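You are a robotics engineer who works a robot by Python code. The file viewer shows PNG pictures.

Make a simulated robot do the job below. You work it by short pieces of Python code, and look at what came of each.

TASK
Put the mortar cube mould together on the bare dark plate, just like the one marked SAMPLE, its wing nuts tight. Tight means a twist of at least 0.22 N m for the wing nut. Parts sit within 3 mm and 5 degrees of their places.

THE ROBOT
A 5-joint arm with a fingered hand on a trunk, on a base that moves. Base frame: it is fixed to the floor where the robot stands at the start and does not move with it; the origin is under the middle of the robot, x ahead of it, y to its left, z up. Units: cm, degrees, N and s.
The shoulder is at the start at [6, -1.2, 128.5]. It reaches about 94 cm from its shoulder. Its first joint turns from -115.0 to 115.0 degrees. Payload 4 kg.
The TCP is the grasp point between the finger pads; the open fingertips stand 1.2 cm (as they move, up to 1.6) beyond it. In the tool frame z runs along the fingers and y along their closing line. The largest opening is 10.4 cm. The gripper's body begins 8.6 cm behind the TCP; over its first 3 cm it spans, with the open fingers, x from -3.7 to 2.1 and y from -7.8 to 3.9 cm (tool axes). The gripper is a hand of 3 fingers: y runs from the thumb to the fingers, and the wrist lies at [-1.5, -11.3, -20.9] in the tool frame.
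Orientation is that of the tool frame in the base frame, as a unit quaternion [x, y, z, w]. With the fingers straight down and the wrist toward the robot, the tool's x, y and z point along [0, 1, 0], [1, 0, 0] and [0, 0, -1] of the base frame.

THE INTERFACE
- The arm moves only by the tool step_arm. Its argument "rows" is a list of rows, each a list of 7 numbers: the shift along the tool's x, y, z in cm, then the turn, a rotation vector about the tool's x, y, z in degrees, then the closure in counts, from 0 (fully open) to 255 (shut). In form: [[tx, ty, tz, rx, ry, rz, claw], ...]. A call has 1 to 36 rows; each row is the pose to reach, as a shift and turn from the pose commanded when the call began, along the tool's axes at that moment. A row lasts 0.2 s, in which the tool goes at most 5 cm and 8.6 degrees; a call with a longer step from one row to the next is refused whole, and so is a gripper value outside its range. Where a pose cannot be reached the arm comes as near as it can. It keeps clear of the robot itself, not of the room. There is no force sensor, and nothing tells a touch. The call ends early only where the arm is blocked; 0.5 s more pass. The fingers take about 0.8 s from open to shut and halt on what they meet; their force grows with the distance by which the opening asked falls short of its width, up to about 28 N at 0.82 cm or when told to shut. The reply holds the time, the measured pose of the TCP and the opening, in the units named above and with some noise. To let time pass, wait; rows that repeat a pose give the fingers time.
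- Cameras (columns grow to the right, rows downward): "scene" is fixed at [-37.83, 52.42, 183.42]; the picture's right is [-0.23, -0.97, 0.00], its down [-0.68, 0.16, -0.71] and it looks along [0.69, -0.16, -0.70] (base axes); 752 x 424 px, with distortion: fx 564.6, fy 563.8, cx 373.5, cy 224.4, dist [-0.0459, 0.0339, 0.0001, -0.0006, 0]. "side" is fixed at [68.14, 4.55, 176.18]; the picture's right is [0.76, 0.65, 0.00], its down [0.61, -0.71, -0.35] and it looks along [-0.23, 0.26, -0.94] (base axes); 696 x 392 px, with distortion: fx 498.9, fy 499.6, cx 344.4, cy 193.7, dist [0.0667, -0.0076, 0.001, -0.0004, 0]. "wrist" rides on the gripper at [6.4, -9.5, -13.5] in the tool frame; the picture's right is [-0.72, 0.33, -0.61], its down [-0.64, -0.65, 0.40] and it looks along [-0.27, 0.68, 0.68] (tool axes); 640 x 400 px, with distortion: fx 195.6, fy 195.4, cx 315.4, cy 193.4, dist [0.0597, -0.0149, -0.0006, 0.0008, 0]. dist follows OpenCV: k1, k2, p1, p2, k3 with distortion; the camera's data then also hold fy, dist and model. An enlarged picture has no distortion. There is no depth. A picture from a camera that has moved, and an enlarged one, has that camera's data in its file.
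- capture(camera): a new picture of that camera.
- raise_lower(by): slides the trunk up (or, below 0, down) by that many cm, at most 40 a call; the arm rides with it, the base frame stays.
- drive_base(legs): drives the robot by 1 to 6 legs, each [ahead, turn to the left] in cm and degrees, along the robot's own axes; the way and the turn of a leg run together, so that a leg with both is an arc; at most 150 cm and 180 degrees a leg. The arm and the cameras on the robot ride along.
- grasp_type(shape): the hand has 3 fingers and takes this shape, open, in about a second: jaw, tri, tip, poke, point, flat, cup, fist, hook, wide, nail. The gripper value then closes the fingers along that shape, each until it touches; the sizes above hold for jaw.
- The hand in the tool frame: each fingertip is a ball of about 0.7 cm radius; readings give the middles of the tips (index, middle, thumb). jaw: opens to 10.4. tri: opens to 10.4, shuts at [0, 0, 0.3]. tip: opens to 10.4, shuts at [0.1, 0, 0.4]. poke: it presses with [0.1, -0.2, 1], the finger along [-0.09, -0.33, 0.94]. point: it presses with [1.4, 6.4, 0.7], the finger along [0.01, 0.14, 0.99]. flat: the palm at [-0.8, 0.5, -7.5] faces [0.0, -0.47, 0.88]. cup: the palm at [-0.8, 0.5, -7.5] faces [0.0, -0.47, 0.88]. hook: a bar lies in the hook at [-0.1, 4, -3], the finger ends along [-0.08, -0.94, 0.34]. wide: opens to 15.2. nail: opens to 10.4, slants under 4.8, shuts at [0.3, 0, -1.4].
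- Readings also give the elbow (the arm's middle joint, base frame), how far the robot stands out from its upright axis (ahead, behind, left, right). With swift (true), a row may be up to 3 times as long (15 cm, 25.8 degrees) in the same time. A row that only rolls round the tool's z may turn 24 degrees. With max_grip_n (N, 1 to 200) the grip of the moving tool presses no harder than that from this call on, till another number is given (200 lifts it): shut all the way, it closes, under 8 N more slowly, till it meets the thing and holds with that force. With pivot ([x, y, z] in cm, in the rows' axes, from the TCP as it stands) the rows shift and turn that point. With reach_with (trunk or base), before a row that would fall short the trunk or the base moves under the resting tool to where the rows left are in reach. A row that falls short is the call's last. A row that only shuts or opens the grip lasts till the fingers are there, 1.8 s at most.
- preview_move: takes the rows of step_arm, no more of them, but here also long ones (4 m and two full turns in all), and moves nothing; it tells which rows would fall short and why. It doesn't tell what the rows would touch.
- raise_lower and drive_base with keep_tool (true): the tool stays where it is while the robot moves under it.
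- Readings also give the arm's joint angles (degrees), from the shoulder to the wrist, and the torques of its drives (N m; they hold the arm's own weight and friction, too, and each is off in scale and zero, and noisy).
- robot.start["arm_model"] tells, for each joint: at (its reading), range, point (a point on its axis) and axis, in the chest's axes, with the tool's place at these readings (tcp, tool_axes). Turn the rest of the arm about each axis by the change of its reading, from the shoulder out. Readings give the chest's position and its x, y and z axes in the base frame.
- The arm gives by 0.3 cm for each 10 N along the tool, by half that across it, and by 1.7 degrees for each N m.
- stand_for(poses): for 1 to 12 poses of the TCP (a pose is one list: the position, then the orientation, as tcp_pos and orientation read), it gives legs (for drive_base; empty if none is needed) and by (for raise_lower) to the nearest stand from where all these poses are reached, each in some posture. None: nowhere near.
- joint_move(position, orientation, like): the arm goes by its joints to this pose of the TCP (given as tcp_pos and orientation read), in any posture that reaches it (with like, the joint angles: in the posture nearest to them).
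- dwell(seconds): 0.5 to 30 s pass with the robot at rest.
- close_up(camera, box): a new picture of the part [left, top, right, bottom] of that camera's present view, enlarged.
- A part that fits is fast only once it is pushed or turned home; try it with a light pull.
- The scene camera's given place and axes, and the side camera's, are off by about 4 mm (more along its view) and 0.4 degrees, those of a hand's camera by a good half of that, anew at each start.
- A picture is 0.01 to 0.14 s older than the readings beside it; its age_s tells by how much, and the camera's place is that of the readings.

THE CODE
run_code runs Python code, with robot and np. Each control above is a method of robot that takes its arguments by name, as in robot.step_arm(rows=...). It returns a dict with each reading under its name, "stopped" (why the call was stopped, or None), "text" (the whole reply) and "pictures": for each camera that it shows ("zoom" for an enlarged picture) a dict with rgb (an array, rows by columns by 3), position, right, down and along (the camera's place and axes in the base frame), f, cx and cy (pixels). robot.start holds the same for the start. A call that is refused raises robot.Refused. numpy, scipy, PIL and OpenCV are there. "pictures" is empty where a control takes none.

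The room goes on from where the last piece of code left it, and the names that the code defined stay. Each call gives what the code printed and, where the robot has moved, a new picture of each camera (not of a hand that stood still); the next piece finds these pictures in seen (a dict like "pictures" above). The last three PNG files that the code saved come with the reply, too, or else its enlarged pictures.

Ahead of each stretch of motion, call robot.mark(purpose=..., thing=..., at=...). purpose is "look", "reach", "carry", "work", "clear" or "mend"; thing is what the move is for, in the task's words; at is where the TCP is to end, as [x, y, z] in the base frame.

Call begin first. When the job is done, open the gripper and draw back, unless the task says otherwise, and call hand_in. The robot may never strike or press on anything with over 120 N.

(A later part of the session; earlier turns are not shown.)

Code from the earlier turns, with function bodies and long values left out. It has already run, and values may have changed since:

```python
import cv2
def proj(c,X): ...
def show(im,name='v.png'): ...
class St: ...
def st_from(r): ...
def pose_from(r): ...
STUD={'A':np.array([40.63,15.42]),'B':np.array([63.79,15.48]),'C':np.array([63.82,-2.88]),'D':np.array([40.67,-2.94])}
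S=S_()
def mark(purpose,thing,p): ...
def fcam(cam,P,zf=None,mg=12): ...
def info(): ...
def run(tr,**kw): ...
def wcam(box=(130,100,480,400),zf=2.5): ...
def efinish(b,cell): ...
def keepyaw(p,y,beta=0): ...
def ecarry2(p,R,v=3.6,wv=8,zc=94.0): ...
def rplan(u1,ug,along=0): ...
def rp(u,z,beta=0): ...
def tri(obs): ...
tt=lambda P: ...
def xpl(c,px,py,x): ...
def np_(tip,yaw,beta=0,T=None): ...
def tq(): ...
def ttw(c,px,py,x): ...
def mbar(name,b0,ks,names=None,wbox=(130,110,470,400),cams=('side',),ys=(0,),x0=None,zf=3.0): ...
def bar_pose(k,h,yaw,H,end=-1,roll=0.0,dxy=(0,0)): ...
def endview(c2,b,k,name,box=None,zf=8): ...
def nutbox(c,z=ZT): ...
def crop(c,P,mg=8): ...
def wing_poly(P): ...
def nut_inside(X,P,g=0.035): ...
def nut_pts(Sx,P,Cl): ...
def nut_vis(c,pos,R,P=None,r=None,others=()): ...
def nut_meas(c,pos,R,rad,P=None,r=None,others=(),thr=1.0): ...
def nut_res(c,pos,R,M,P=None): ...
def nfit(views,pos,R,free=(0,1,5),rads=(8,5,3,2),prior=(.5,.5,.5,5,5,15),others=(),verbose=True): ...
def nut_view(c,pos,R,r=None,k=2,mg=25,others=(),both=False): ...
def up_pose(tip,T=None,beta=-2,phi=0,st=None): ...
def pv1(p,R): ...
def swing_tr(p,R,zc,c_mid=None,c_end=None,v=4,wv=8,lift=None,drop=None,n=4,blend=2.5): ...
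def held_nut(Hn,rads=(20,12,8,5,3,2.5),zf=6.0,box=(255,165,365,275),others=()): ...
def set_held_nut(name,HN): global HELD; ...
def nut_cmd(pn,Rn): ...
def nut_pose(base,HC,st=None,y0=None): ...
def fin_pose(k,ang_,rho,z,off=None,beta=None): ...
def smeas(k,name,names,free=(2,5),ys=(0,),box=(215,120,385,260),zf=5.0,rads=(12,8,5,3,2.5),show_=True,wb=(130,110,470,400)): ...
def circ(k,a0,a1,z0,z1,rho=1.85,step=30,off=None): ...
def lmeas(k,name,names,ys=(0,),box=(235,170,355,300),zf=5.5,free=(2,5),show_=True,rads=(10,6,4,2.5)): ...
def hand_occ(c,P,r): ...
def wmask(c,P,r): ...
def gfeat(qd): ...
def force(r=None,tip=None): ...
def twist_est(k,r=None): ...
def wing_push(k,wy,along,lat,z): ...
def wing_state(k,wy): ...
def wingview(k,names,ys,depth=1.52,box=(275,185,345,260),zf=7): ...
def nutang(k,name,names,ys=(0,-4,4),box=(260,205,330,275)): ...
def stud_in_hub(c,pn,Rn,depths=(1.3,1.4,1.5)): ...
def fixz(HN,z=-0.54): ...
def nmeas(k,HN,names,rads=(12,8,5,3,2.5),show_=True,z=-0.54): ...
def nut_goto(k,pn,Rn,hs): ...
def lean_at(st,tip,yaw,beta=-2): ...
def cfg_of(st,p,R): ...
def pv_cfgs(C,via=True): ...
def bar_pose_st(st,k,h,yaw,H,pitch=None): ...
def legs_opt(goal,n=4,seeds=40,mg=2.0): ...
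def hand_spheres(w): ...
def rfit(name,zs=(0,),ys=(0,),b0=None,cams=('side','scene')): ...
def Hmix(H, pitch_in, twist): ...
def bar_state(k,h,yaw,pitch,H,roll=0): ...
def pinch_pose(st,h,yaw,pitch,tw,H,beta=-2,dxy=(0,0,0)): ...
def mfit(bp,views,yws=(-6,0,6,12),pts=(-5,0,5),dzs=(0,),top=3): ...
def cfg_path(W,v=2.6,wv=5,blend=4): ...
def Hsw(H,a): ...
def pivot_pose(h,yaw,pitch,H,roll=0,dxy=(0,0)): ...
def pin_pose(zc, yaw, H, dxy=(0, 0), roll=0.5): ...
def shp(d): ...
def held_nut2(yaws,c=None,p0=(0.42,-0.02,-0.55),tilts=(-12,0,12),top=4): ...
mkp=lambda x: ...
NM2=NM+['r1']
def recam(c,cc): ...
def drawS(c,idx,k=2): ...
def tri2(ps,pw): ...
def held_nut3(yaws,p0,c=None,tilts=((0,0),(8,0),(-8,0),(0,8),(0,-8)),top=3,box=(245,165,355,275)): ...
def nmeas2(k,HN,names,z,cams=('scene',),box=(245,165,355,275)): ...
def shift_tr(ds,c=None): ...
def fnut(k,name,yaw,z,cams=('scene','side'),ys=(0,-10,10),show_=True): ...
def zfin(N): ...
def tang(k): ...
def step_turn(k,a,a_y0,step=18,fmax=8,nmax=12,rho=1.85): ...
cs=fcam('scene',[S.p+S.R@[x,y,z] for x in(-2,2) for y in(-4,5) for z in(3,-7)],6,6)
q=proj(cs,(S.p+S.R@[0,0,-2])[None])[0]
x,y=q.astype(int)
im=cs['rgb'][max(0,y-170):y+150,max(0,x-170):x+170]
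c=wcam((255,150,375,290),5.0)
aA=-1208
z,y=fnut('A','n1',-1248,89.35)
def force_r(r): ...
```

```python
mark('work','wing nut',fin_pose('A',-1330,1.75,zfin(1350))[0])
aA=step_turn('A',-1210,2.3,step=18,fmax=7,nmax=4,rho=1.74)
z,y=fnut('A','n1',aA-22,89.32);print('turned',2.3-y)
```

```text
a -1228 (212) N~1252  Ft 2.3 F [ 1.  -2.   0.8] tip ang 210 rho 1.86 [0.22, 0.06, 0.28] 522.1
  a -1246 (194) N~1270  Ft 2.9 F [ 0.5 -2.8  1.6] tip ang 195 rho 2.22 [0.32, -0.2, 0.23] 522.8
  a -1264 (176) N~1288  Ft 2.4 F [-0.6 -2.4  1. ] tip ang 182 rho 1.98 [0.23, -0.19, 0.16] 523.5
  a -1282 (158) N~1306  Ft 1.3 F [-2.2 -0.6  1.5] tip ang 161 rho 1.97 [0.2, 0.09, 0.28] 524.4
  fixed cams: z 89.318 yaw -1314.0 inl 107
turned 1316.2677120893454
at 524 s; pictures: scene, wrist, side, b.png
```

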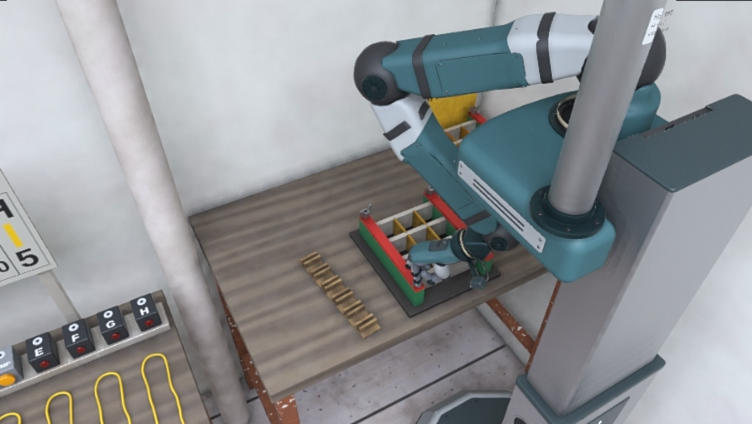

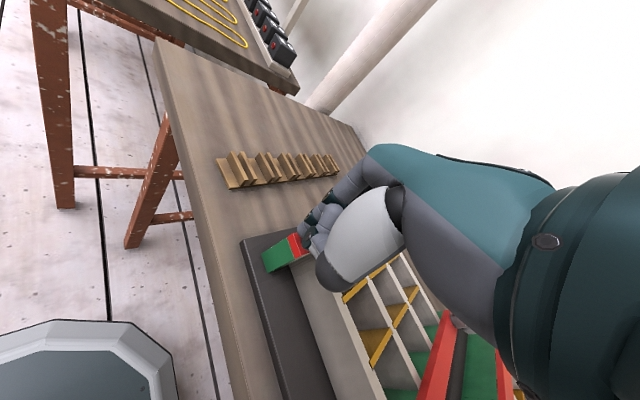

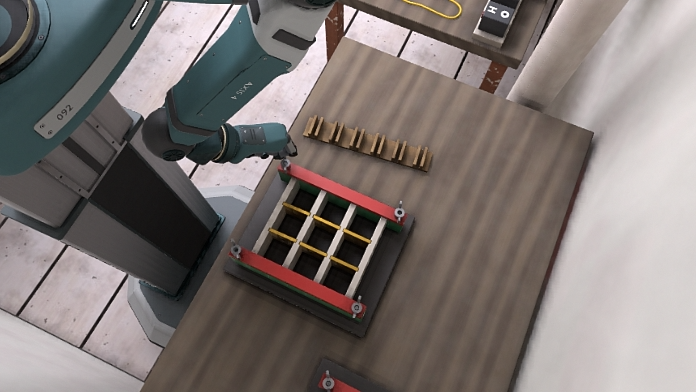

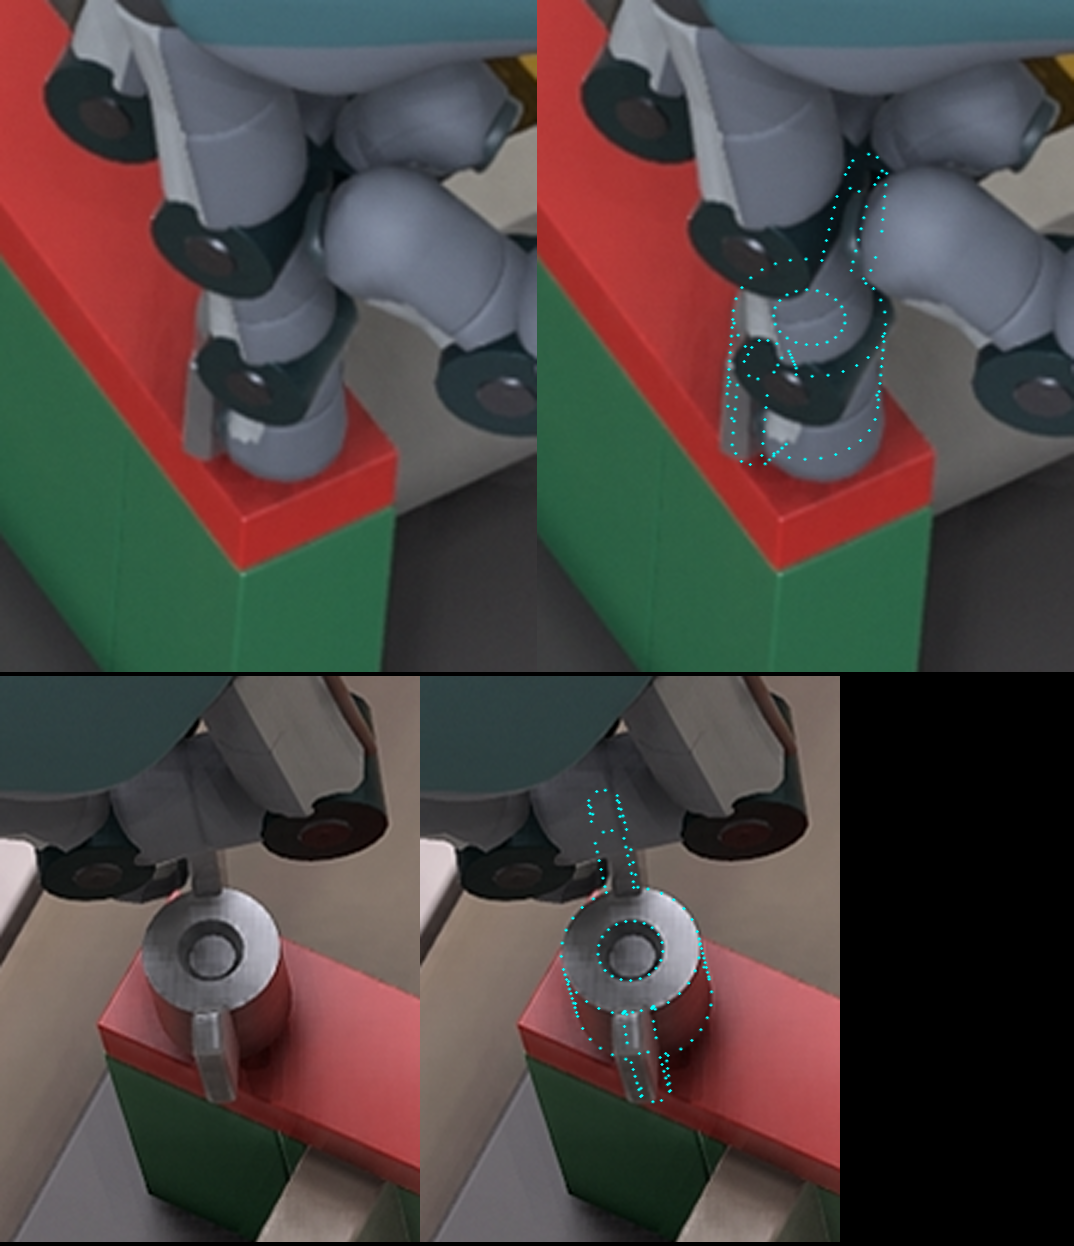

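```python
aA=step_turn('A',aA,2.3,step=18,fmax=6,nmax=5,rho=1.76)
z,y=fnut('A','n1',aA-30,89.30,ys=(0,-10,10,-20,20));print('turned',2.3-y)
```

```text
a -1300 (140) N~1324  Ft 1.4 F [-1.1 -1.   1.2] tip ang 150 rho 2.05 [0.27, -0.26, 0.16] 525.1
  a -1318 (122) N~1342  Ft 2.1 F [-2.1 -0.8  1. ] tip ang 129 rho 1.73 [0.13, -0.02, 0.29] 525.7
  a -1336 (104) N~1360  Ft 2.5 F [-2.9  0.9  1.9] tip ang 105 rho 2.03 [0.23, 0.28, 0.42] 526.4
  a -1354 (86) N~1378  Ft 0.7 F [-0.7  0.2  1.1] tip ang 85 rho 1.81 [0.22, -0.01, 0.26] 527.2
  a -1372 (68) N~1396  Ft 3.1 F [-2.5  1.9 -0.6] tip ang 67 rho 1.50 [0.15, -0.12, 0.31] 528.0
  fixed cams: z 89.291 yaw -1396.7 inl 152
turned 1399.0259625239041
at 528 s; pictures: scene, wrist, side, b.png
```

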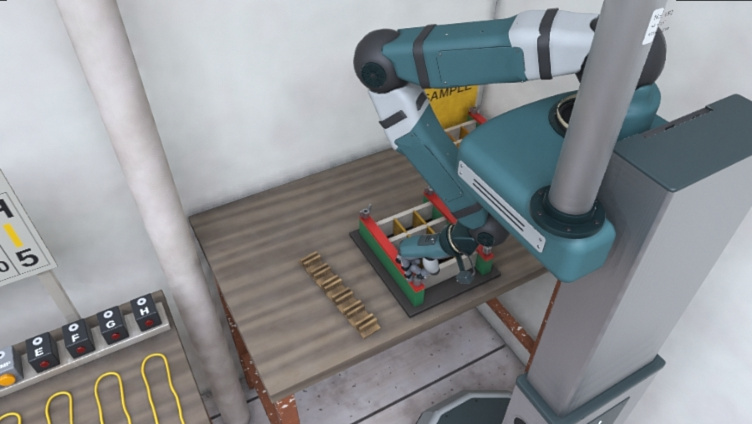

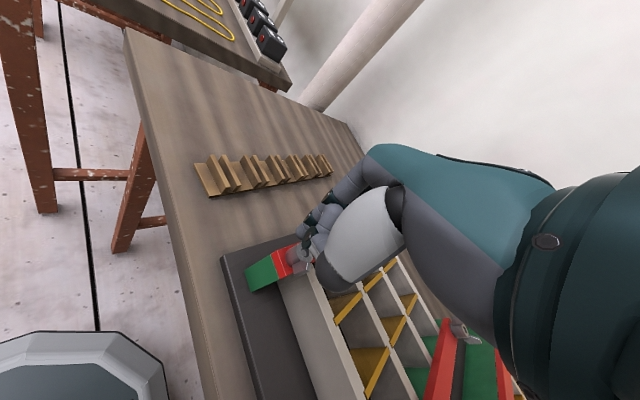

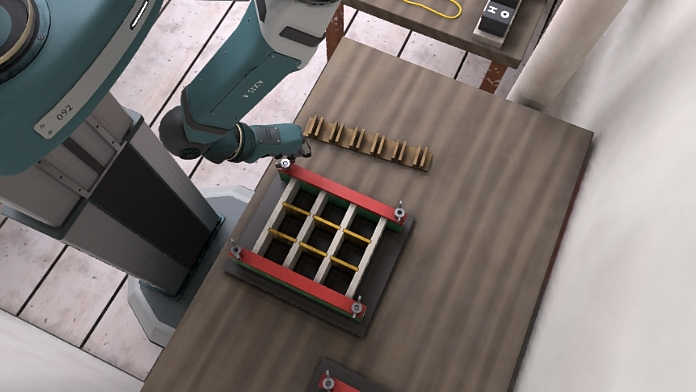

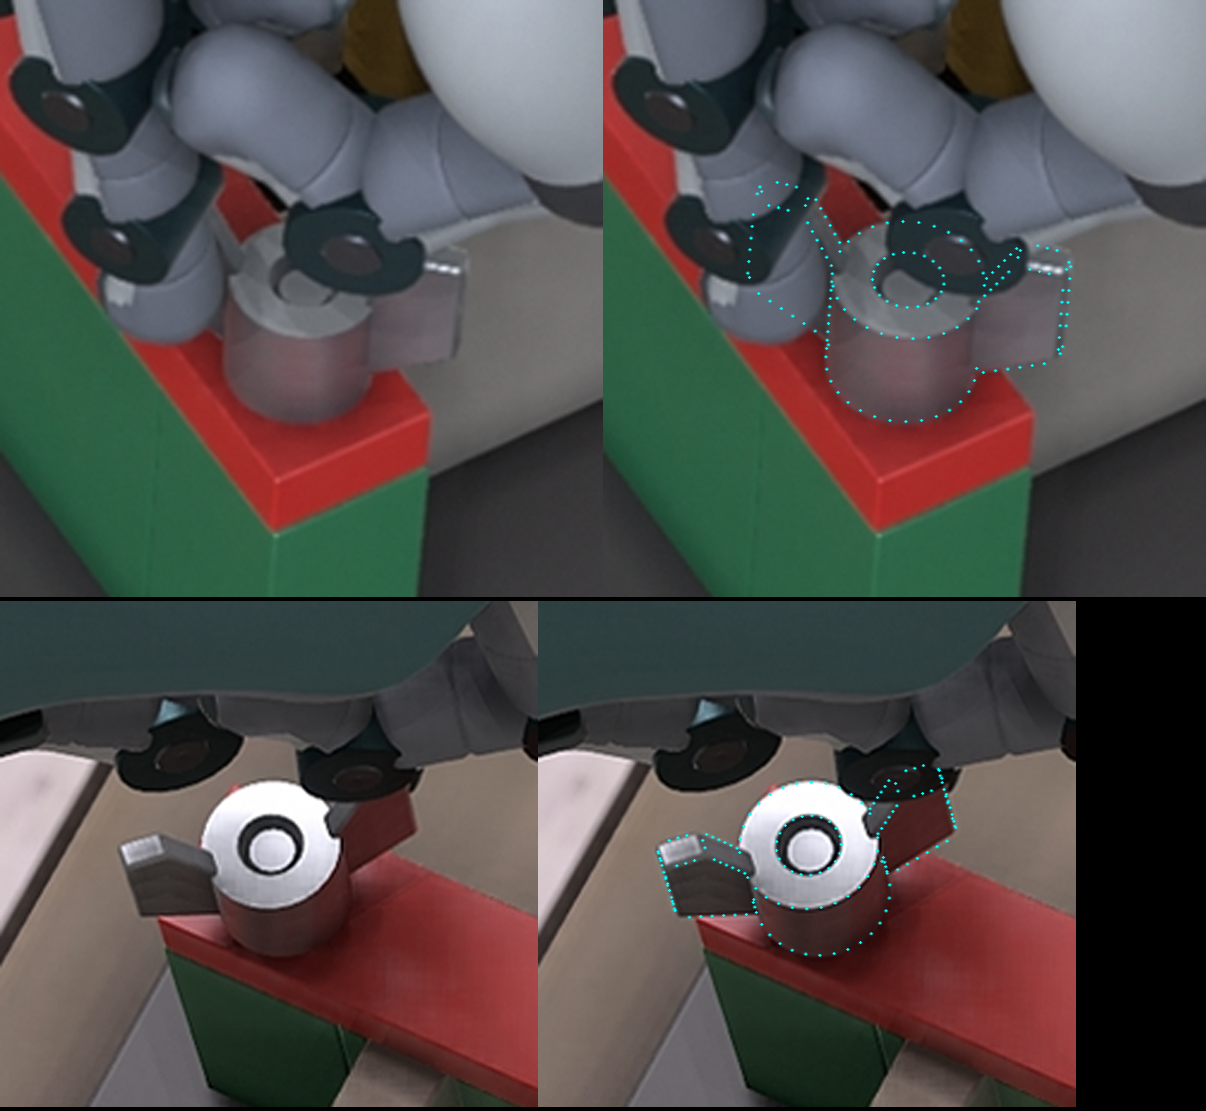

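```python
def zfin(N): return 89.79+1.72-0.125*min(N,1500)/360
def step_turn(k,a,a_y0,step=18,fmax=8,nmax=12,rho=1.85):
    for i in range(nmax):
        a-=step;N=a_y0+25-a
        if not run([(*fin_pose(k,a,rho,zfin(N)),0)]): break
        ft,F,an,rh=tang(k);print('  a %.0f (%.0f) N~%.0f  Ft %.1f F %s tip ang %.0f rho %.2f'%(a,a%360,N,ft,F.round(1),an%360,rh),S.r['fingertips'][0],S.r['time_s'])
        if ft>fmax: break
    return a
aA=step_turn('A',aA,2.3,step=18,fmax=6,nmax=7,rho=1.8)
z,y=fnut('A','n1',aA-25,89.27,ys=(0,-10,10,-20,20));print('turned',2.3-y)
```

```text
a -1390 (50) N~1417  Ft 3.0 F [-2.4  1.8  1.3] tip ang 59 rho 1.75 [0.33, 0.08, 0.29] 528.6
  a -1408 (32) N~1435  Ft 1.3 F [ 0.5  1.7 -0.1] tip ang 30 rho 2.27 [0.05, 0.5, 0.53] 529.4
  a -1426 (14) N~1453  Ft 3.6 F [ 1.7  4.3 -0.8] tip ang 18 rho 2.14 [0.1, 0.46, 0.38] 530.0
  a -1444 (356) N~1471  Ft 4.5 F [ 7.7  5.2 -1.4] tip ang 5 rho 2.32 [0.22, 0.21, 0.3] 530.8
  a -1462 (338) N~1489  Ft 5.0 F [11.9  2.7 -2.6] tip ang 349 rho 2.21 [0.22, 0.21, 0.3] 531.4
  a -1480 (320) N~1507  Ft 3.1 F [10.9 -0.4 -0.5] tip ang 341 rho 2.29 [0.09, 0.47, 0.48] 532.2
  a -1498 (302) N~1525  Ft 4.7 F [19.  -6.7 -2.8] tip ang 327 rho 2.19 [0.08, 0.5, 0.42] 532.9
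  fixed cams: z 89.249 yaw -1503.5 inl 70
turned 1505.787737647585
at 533 s; pictures: scene, wrist, side, b.png
```

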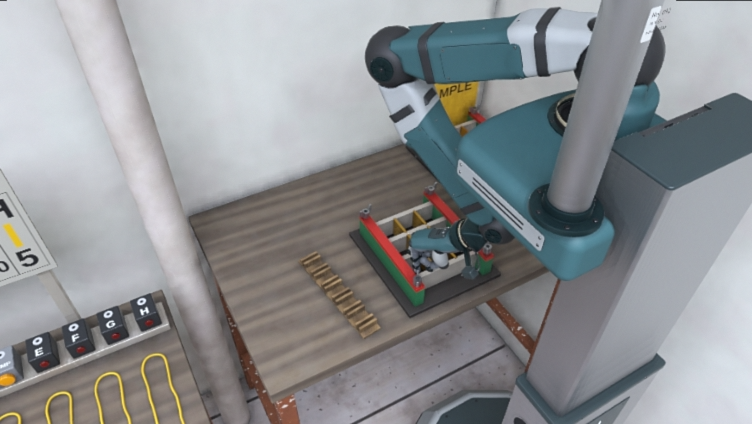

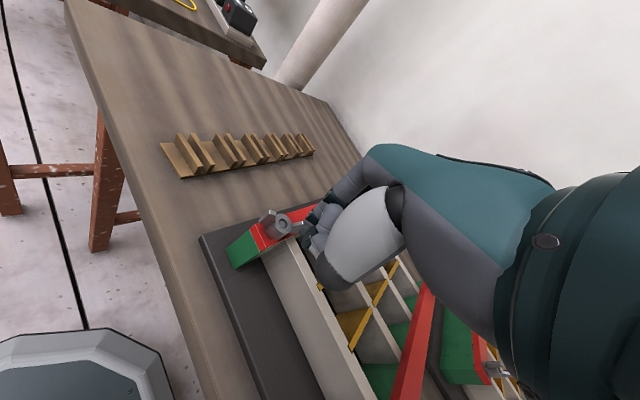

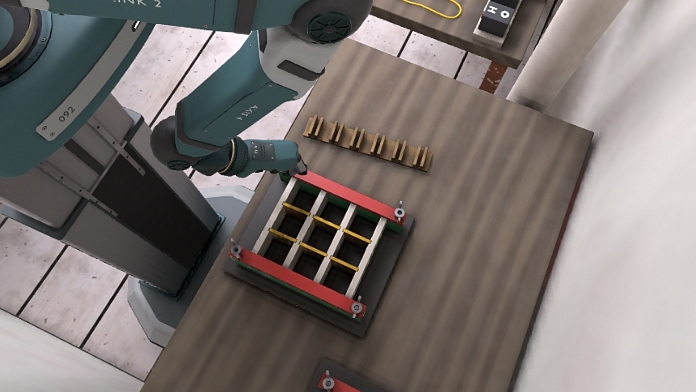

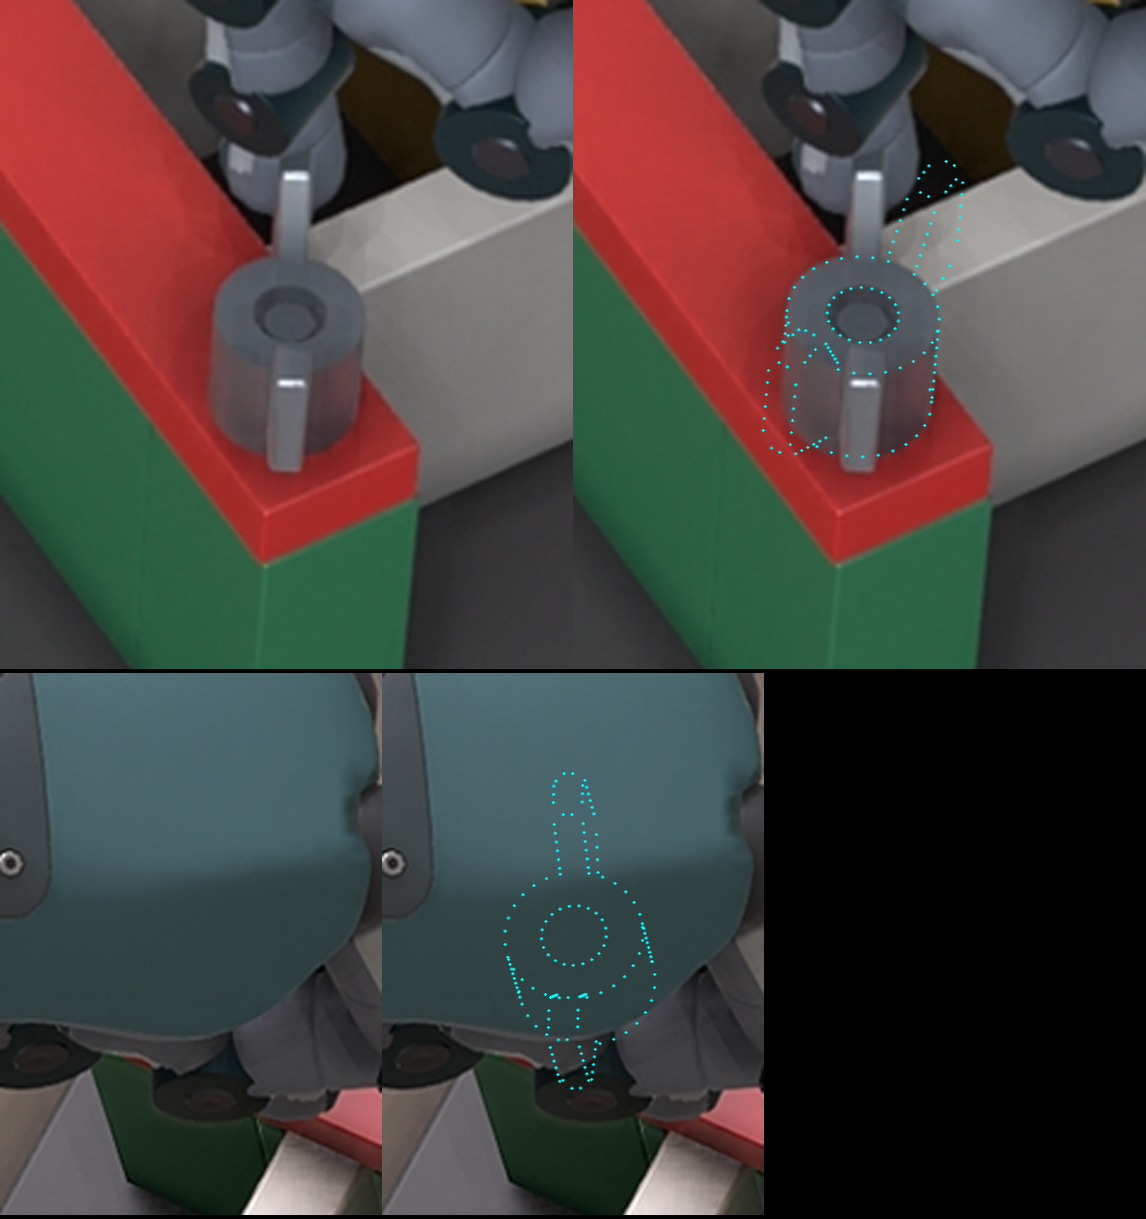

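```python
z,y=fnut('A','n1',-1473.5,89.27,cams=('scene',),ys=(0,-4,4));print('turned',2.3-y)
pn,Rn=lmeas('A','n1',NM2,ys=(0,-4,4),box=(240,175,340,275))
wy=y;wing_state('A',wy);info()
```

```text
fixed cams: z 89.253 yaw -1472.5 inl 91
turned 1474.839150406635
  sloc inl 311 drot 0.09 dpos 0.21 tcp-cmd [0.65 0.1  0.08]
  nut [40.97 15.64 89.28] [-34.74   0.     0.  ] sd [0.01 0.36] n [53] inl 33
  nut depth 1.38 yaw -34.7 | index: ang -33 rho 2.36 h 1.73
  F [18.96 -6.71 -2.76] normal 4.5 radial 19.6 | tip along 2.19 lat 0.02 z 90.94 [0.08, 0.5, 0.42] [ 0.57 -1.15  0.44  0.3   0.17]
t 532.9 St(22.27,-0.62,h=0.73,z=146.8) p [41.92 13.9  91.22] meas-cmd [0.47 0.17 0.06] [ 0.29 -0.36 -0.3 ] w 0.0 q [-31.9  98.6 126.3 -90.5   0. ] tq [-4.07 -4.13 10.31  1.42  0.75] tips [ 0.08  0.5   0.42 -0.93 -0.39 -4.72  0.64 -0.42 -4.14]
at 533 s; pictures: b.png, v.png
```

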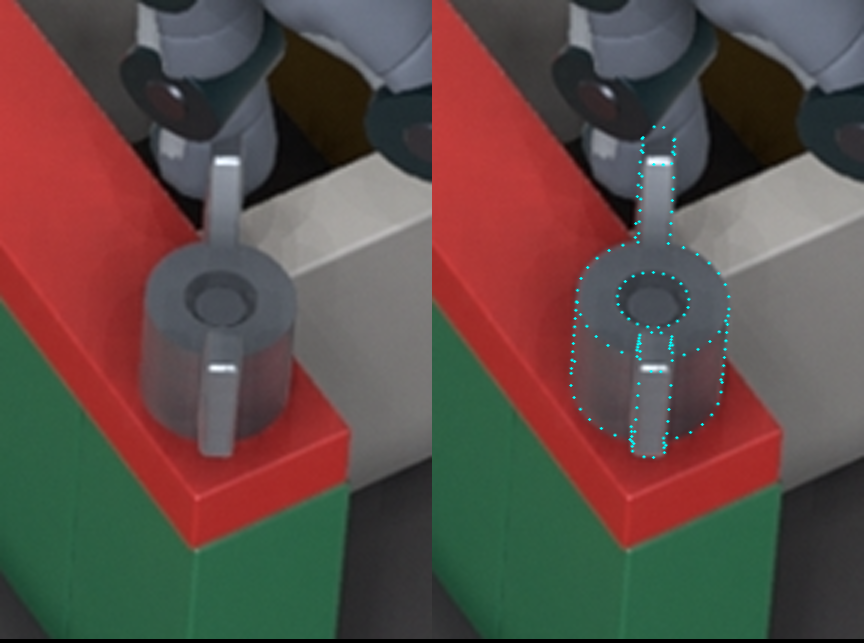

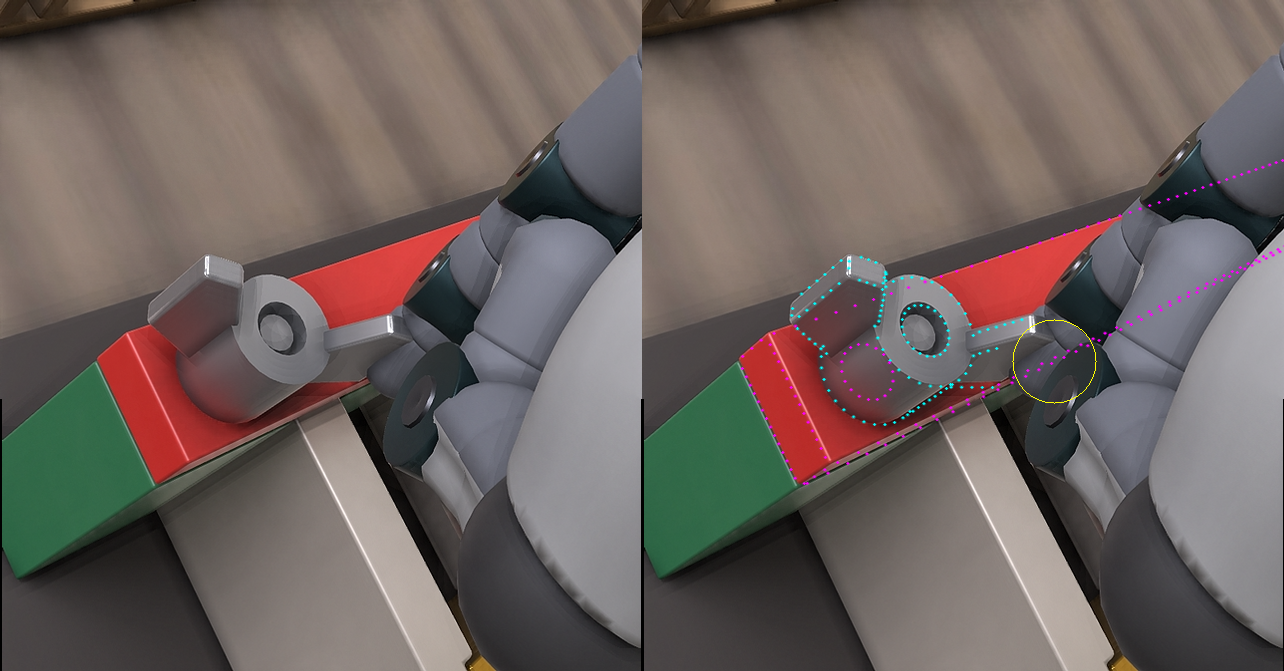

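```python
ST0=St(22.12,-0.62,0.74,146.8);S.st=ST0
def runf(tr):
    ok=run(tr);S.st=ST0;return ok
wy=-33.5;ZP=89.26+1.68
tr=[wing_push('A',wy,al,la,ZP) for al,la in[(2.25,0.3),(2.7,0.0),(2.7,-0.6),(2.25,-1.15),(1.7,-1.2),(1.45,-1.1)]]
mark('mend','wing nut',tr[-1][0]);runf(tr);wing_state('A',wy)
z,y=fnut('A','n1',-1473.5,89.27,cams=('scene',),ys=(0,-4,4));print('turned',2.3-y)
pn,Rn=lmeas('A','n1',NM2,ys=(0,-4,4),box=(240,175,340,275))
```

```text
F [10.71  3.38 -2.48] normal 8.7 radial 7.1 | tip along 1.58 lat -1.42 z 90.93 [0.31, 0.0, 0.31] [ 0.01 -0.87  0.3   0.2   0.  ]
  fixed cams: z 89.282 yaw -1469.2 inl 57
turned 1471.5318459386635
  sloc inl 307 drot 0.34 dpos 0.11 tcp-cmd [0.58 0.22 0.12]
  nut [40.97 15.64 89.25] [-34.39   0.     0.  ] sd [0.01 0.46] n [21] inl 13
  nut depth 1.41 yaw -34.4 | index: ang 11 rho 2.31 h 1.71
at 535 s; pictures: scene, wrist, side, b.png, v.png
```

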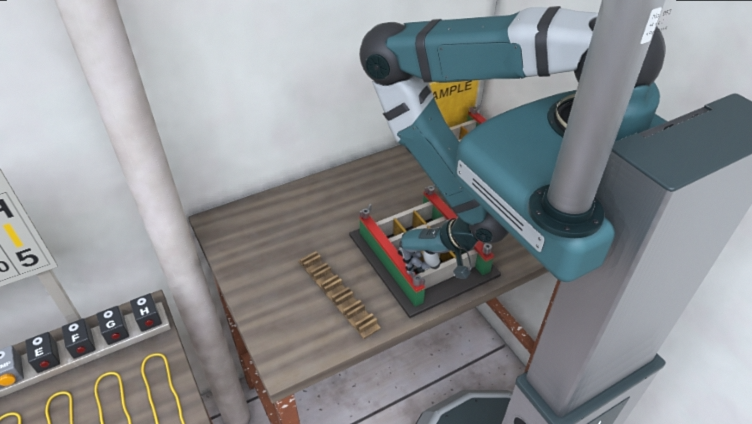

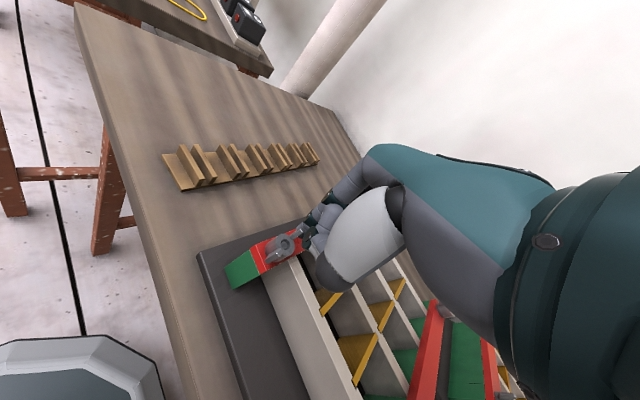

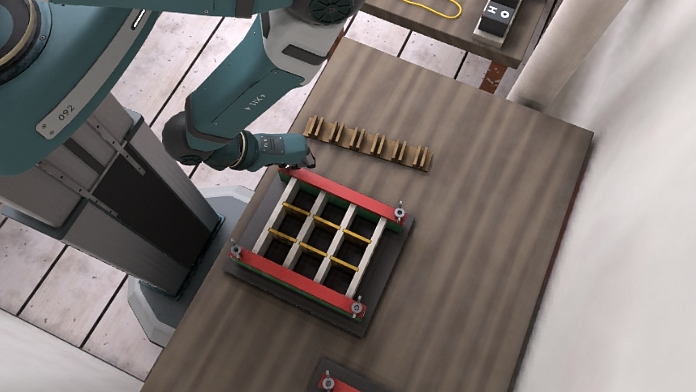

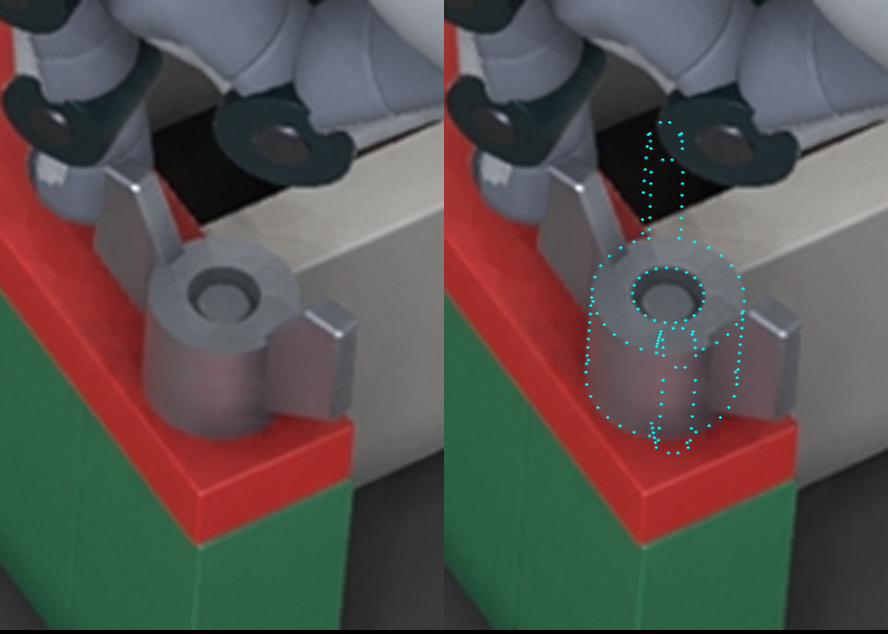

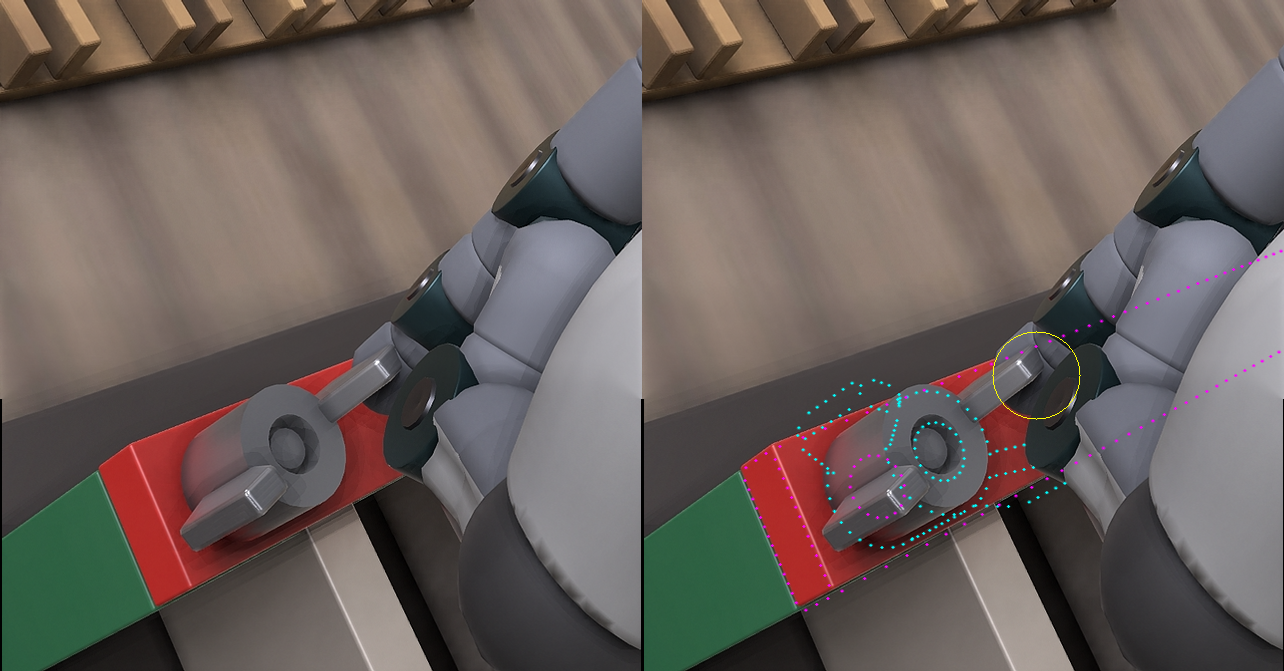

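```python
z,y=fnut('A','n1',-1425,89.28,cams=('scene',),ys=(0,-6,6),show_=False);print('turned',2.3-y);wy=y%360
ZP=89.27+1.57
tr=[(*fin_pose('A',wy+a,rho,ZP),0) for a,rho in[(-7,2.5),(-3,3.2),(0,3.5),(15,3.45),(33,3.0),(46,2.3),(48,1.8),(44,1.62)]]
mark('mend','wing nut',tr[-1][0]);runf(tr);wing_state('A',wy)
z,y=fnut('A','n1',y,89.27,cams=('scene',),ys=(0,-10,10,-20,20));print('turned',2.3-y)
pn,Rn=lmeas('A','n1',NM2,ys=(0,-4,4),box=(240,175,340,275))
```

```text
fixed cams: z 89.278 yaw -1423.7 inl 93
turned 1426.0134700542426
  F [ 0.28  1.46 -0.16] normal 1.3 radial 0.7 | tip along 0.95 lat -1.26 z 90.96 [0.32, -0.03, 0.15] [ 0.07 -0.54  0.19  0.13  0.02]
  fixed cams: z 89.268 yaw -1424.7 inl 65
turned 1426.99688967159
  sloc inl 330 drot 0.35 dpos 0.09 tcp-cmd [-0.05 -0.01  0.06]
  nut [40.97 15.64 89.31] [12.33  0.    0.  ] sd [0.02 0.12] n [40] inl 32
  nut depth 1.35 yaw 12.3 | index: ang 67 rho 1.58 h 1.59
at 537 s; pictures: scene, wrist, side, b.png, v.png
```

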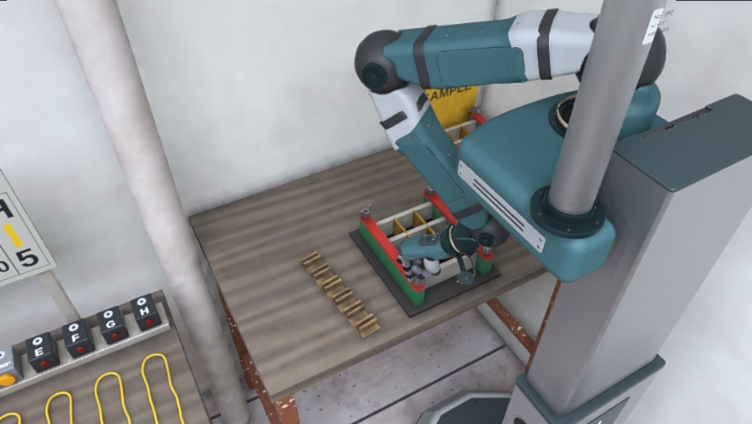

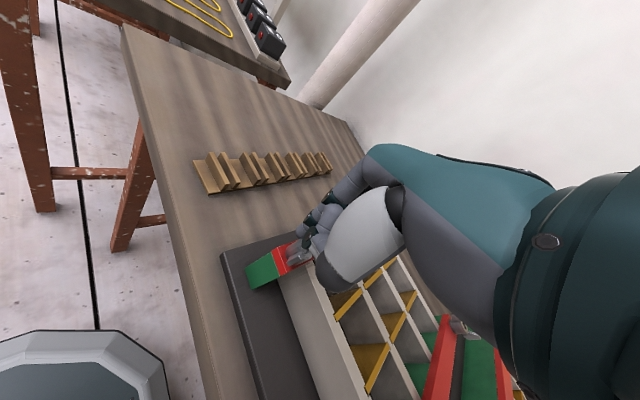

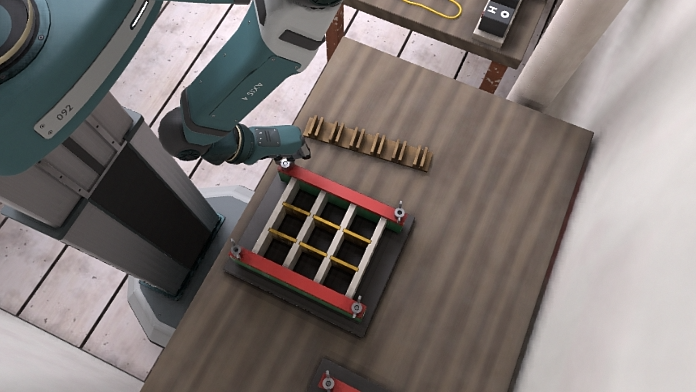

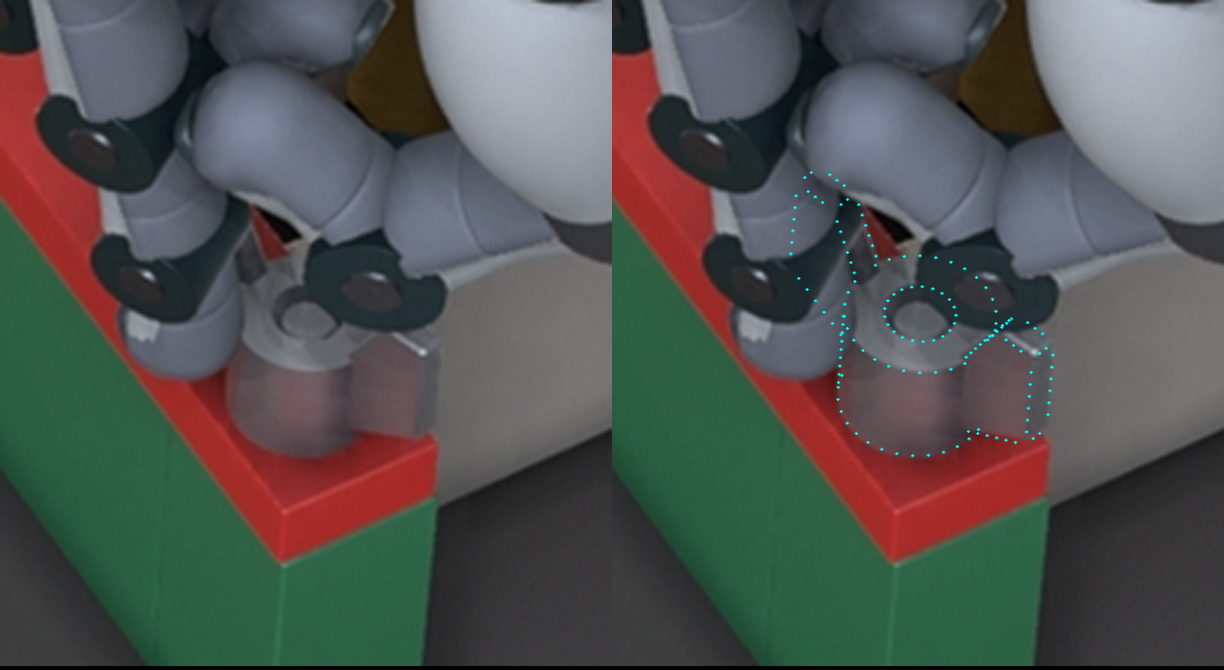

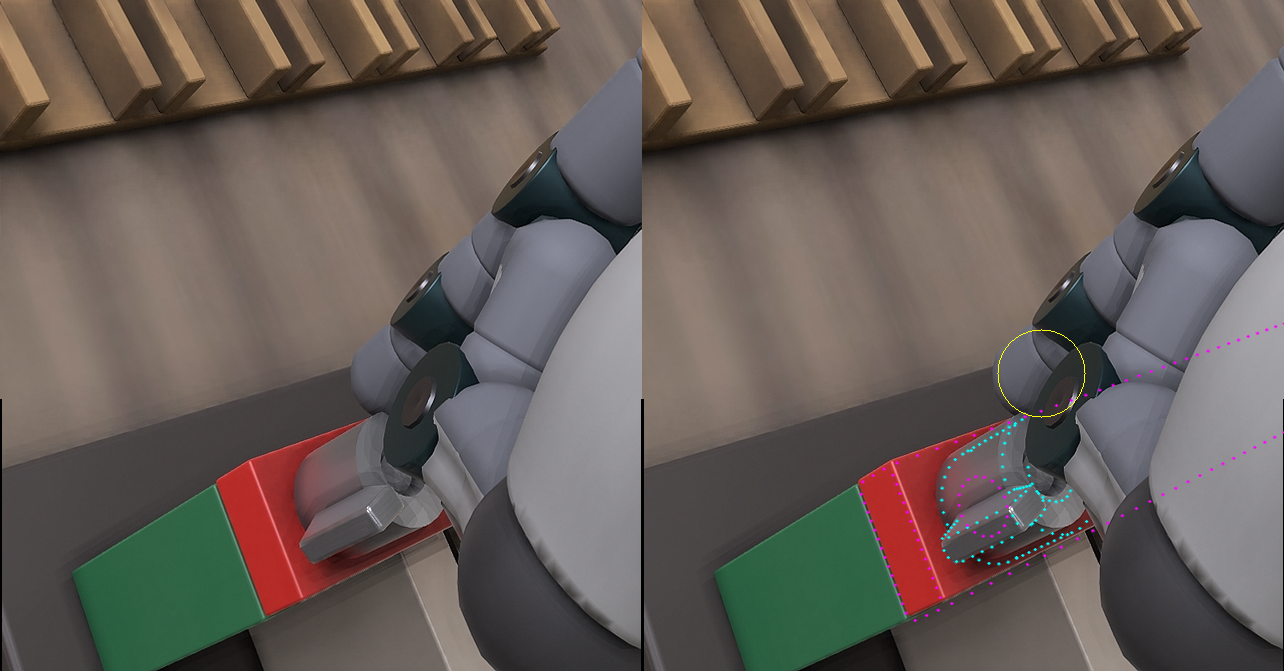

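```python
def wyaw(k,name,y0,z=89.26,span=(0,-8,8,-16,16,-24,24),cams=('scene',)):
    return fnut(k,name,y0,z,cams=cams,ys=span)
def push_to(k,psis,along,lat,z):
    lat=np.broadcast_to(lat,len(psis));return runf([wing_push(k,ps,along,la,z) for ps,la in zip(psis,lat)])
def report(k,name,y0,ya,cams=('scene',)):
    z,y=wyaw(k,name,y0,cams=cams);F,P=force();d=P[:2]-STUD[k];print('  turned %.0f, twist from the drives %.2f N m'%(ya-y,(d[0]*F[1]-d[1]*F[0])/100));wing_state(k,y);return y
mark('work','wing nut',wing_push('A',-115,1.25,0,ZP)[0])
push_to('A',[15,-3,-22,-40],1.25,[-0.85,-0.8,-0.75,-0.65],ZP)
y=report('A','n1',-1478,2.3)
```

```text
fixed cams: z 89.250 yaw -1468.3 inl 86
  turned 1471, twist from the drives 0.09 N m
  F [-0.38  5.31 -0.23] normal 4.5 radial -2.8 | tip along 1.53 lat -0.59 z 90.99 [0.19, 0.23, 0.29] [-0.47 -0.08  0.05 -0.03 -0.14]
at 538 s; pictures: scene, wrist, side, b.png
```

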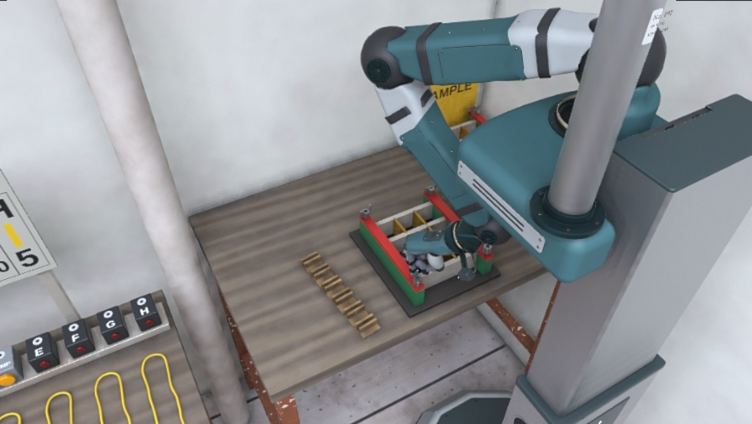

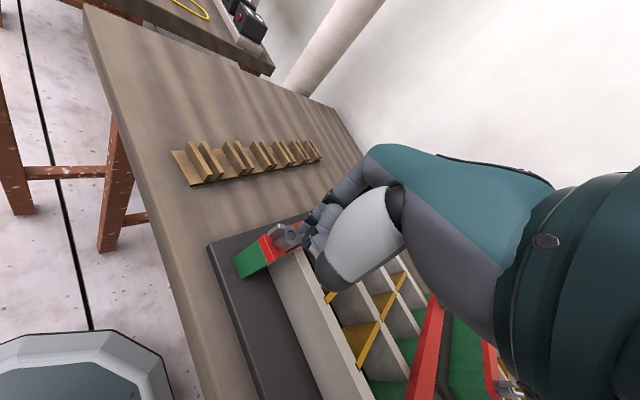

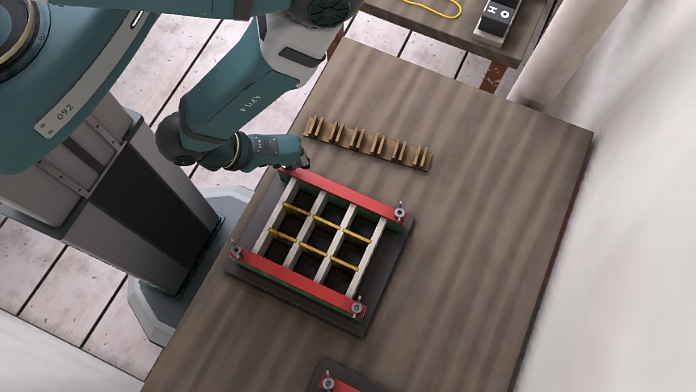

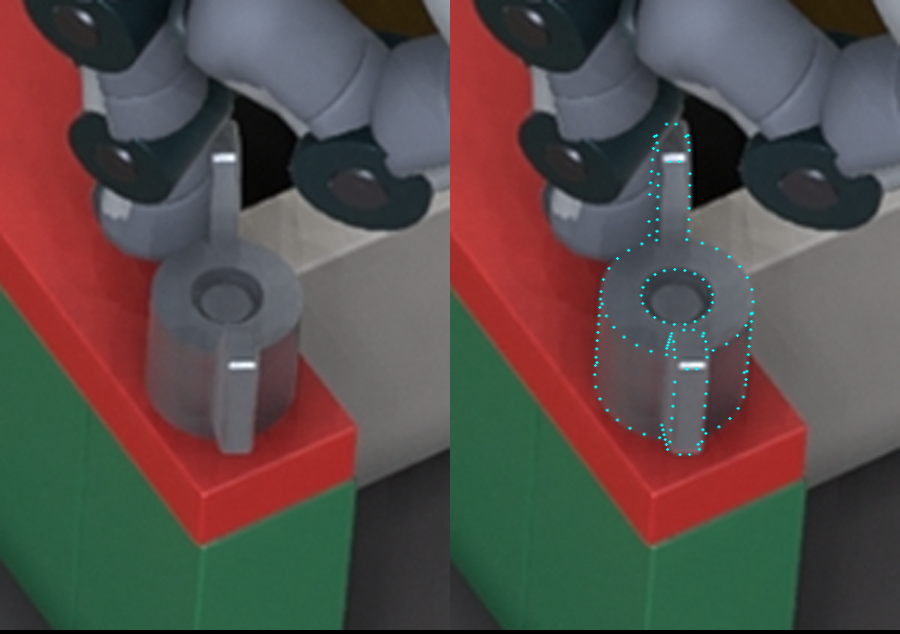

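```python
push_to('A',[-48,-58],1.1,[-0.5,-0.35],ZP)
y=report('A','n1',-1490,2.3)
```

```text
fixed cams: z 89.257 yaw -1481.5 inl 91
  turned 1484, twist from the drives 0.08 N m
  F [ 1.42  5.12 -0.15] normal 4.8 radial -2.3 | tip along 1.35 lat -0.54 z 90.70 [0.09, 0.47, 0.5] [-0.36 -0.34  0.15  0.04 -0.11]
at 539 s; pictures: scene, wrist, side, b.png
```

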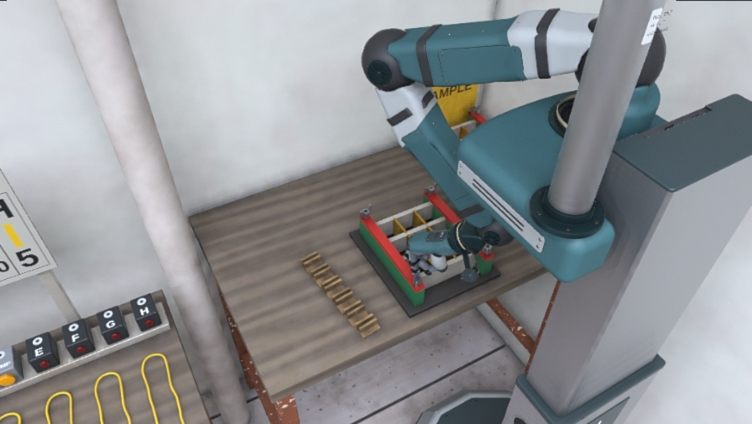

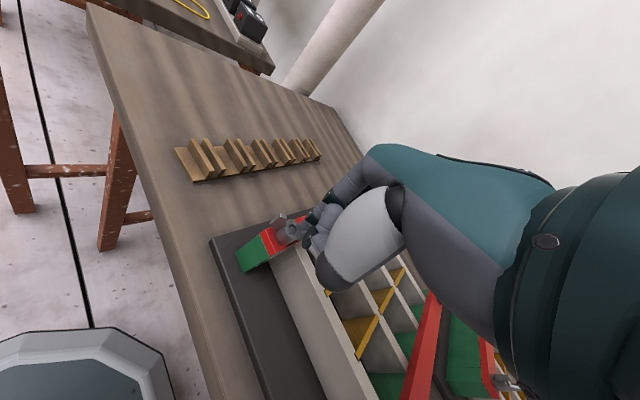

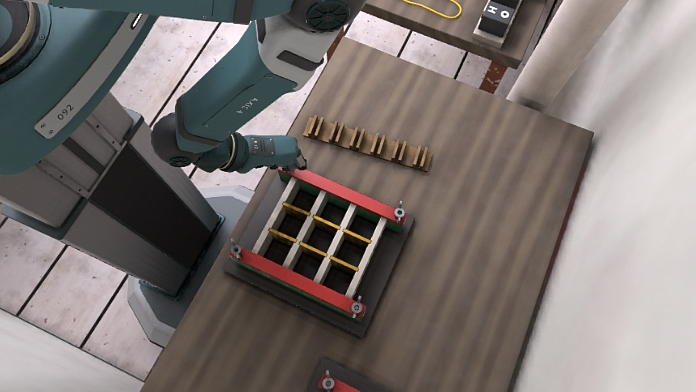

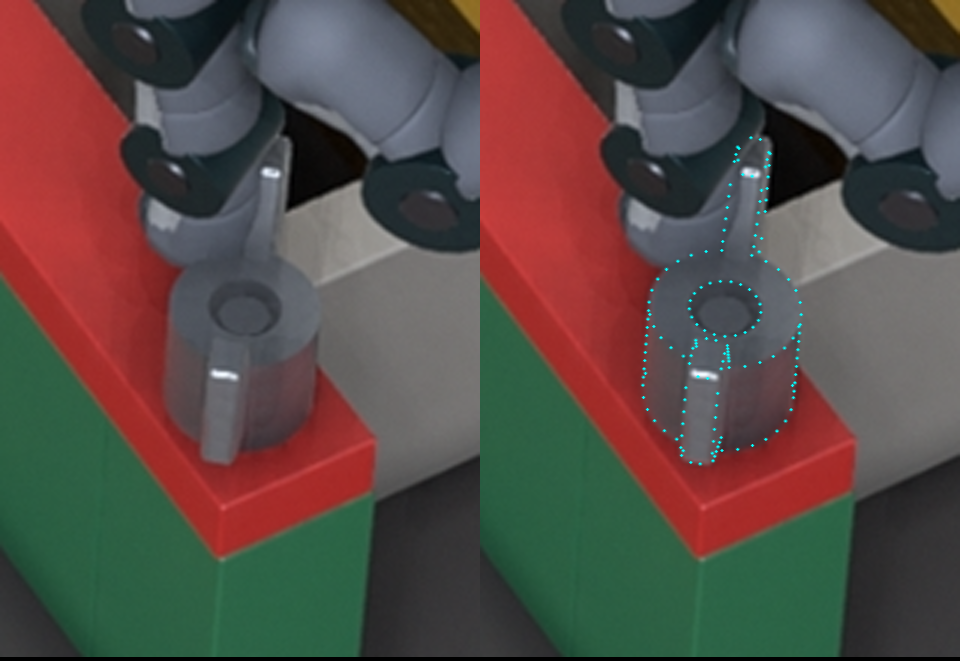

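```python
push_to('A',[-72,-86],1.1,[-0.3,-0.28],ZP)
y=report('A','n1',-1512,2.3)
```

```text
fixed cams: z 89.243 yaw -1490.9 inl 84
  turned 1493, twist from the drives 0.10 N m
  F [ 5.7   6.09 -2.86] normal 8.3 radial -1.1 | tip along 1.18 lat -0.61 z 90.80 [0.19, 0.73, 0.51] [-0.18 -0.89  0.37  0.17 -0.06]
at 539 s; pictures: scene, wrist, side, b.png
```

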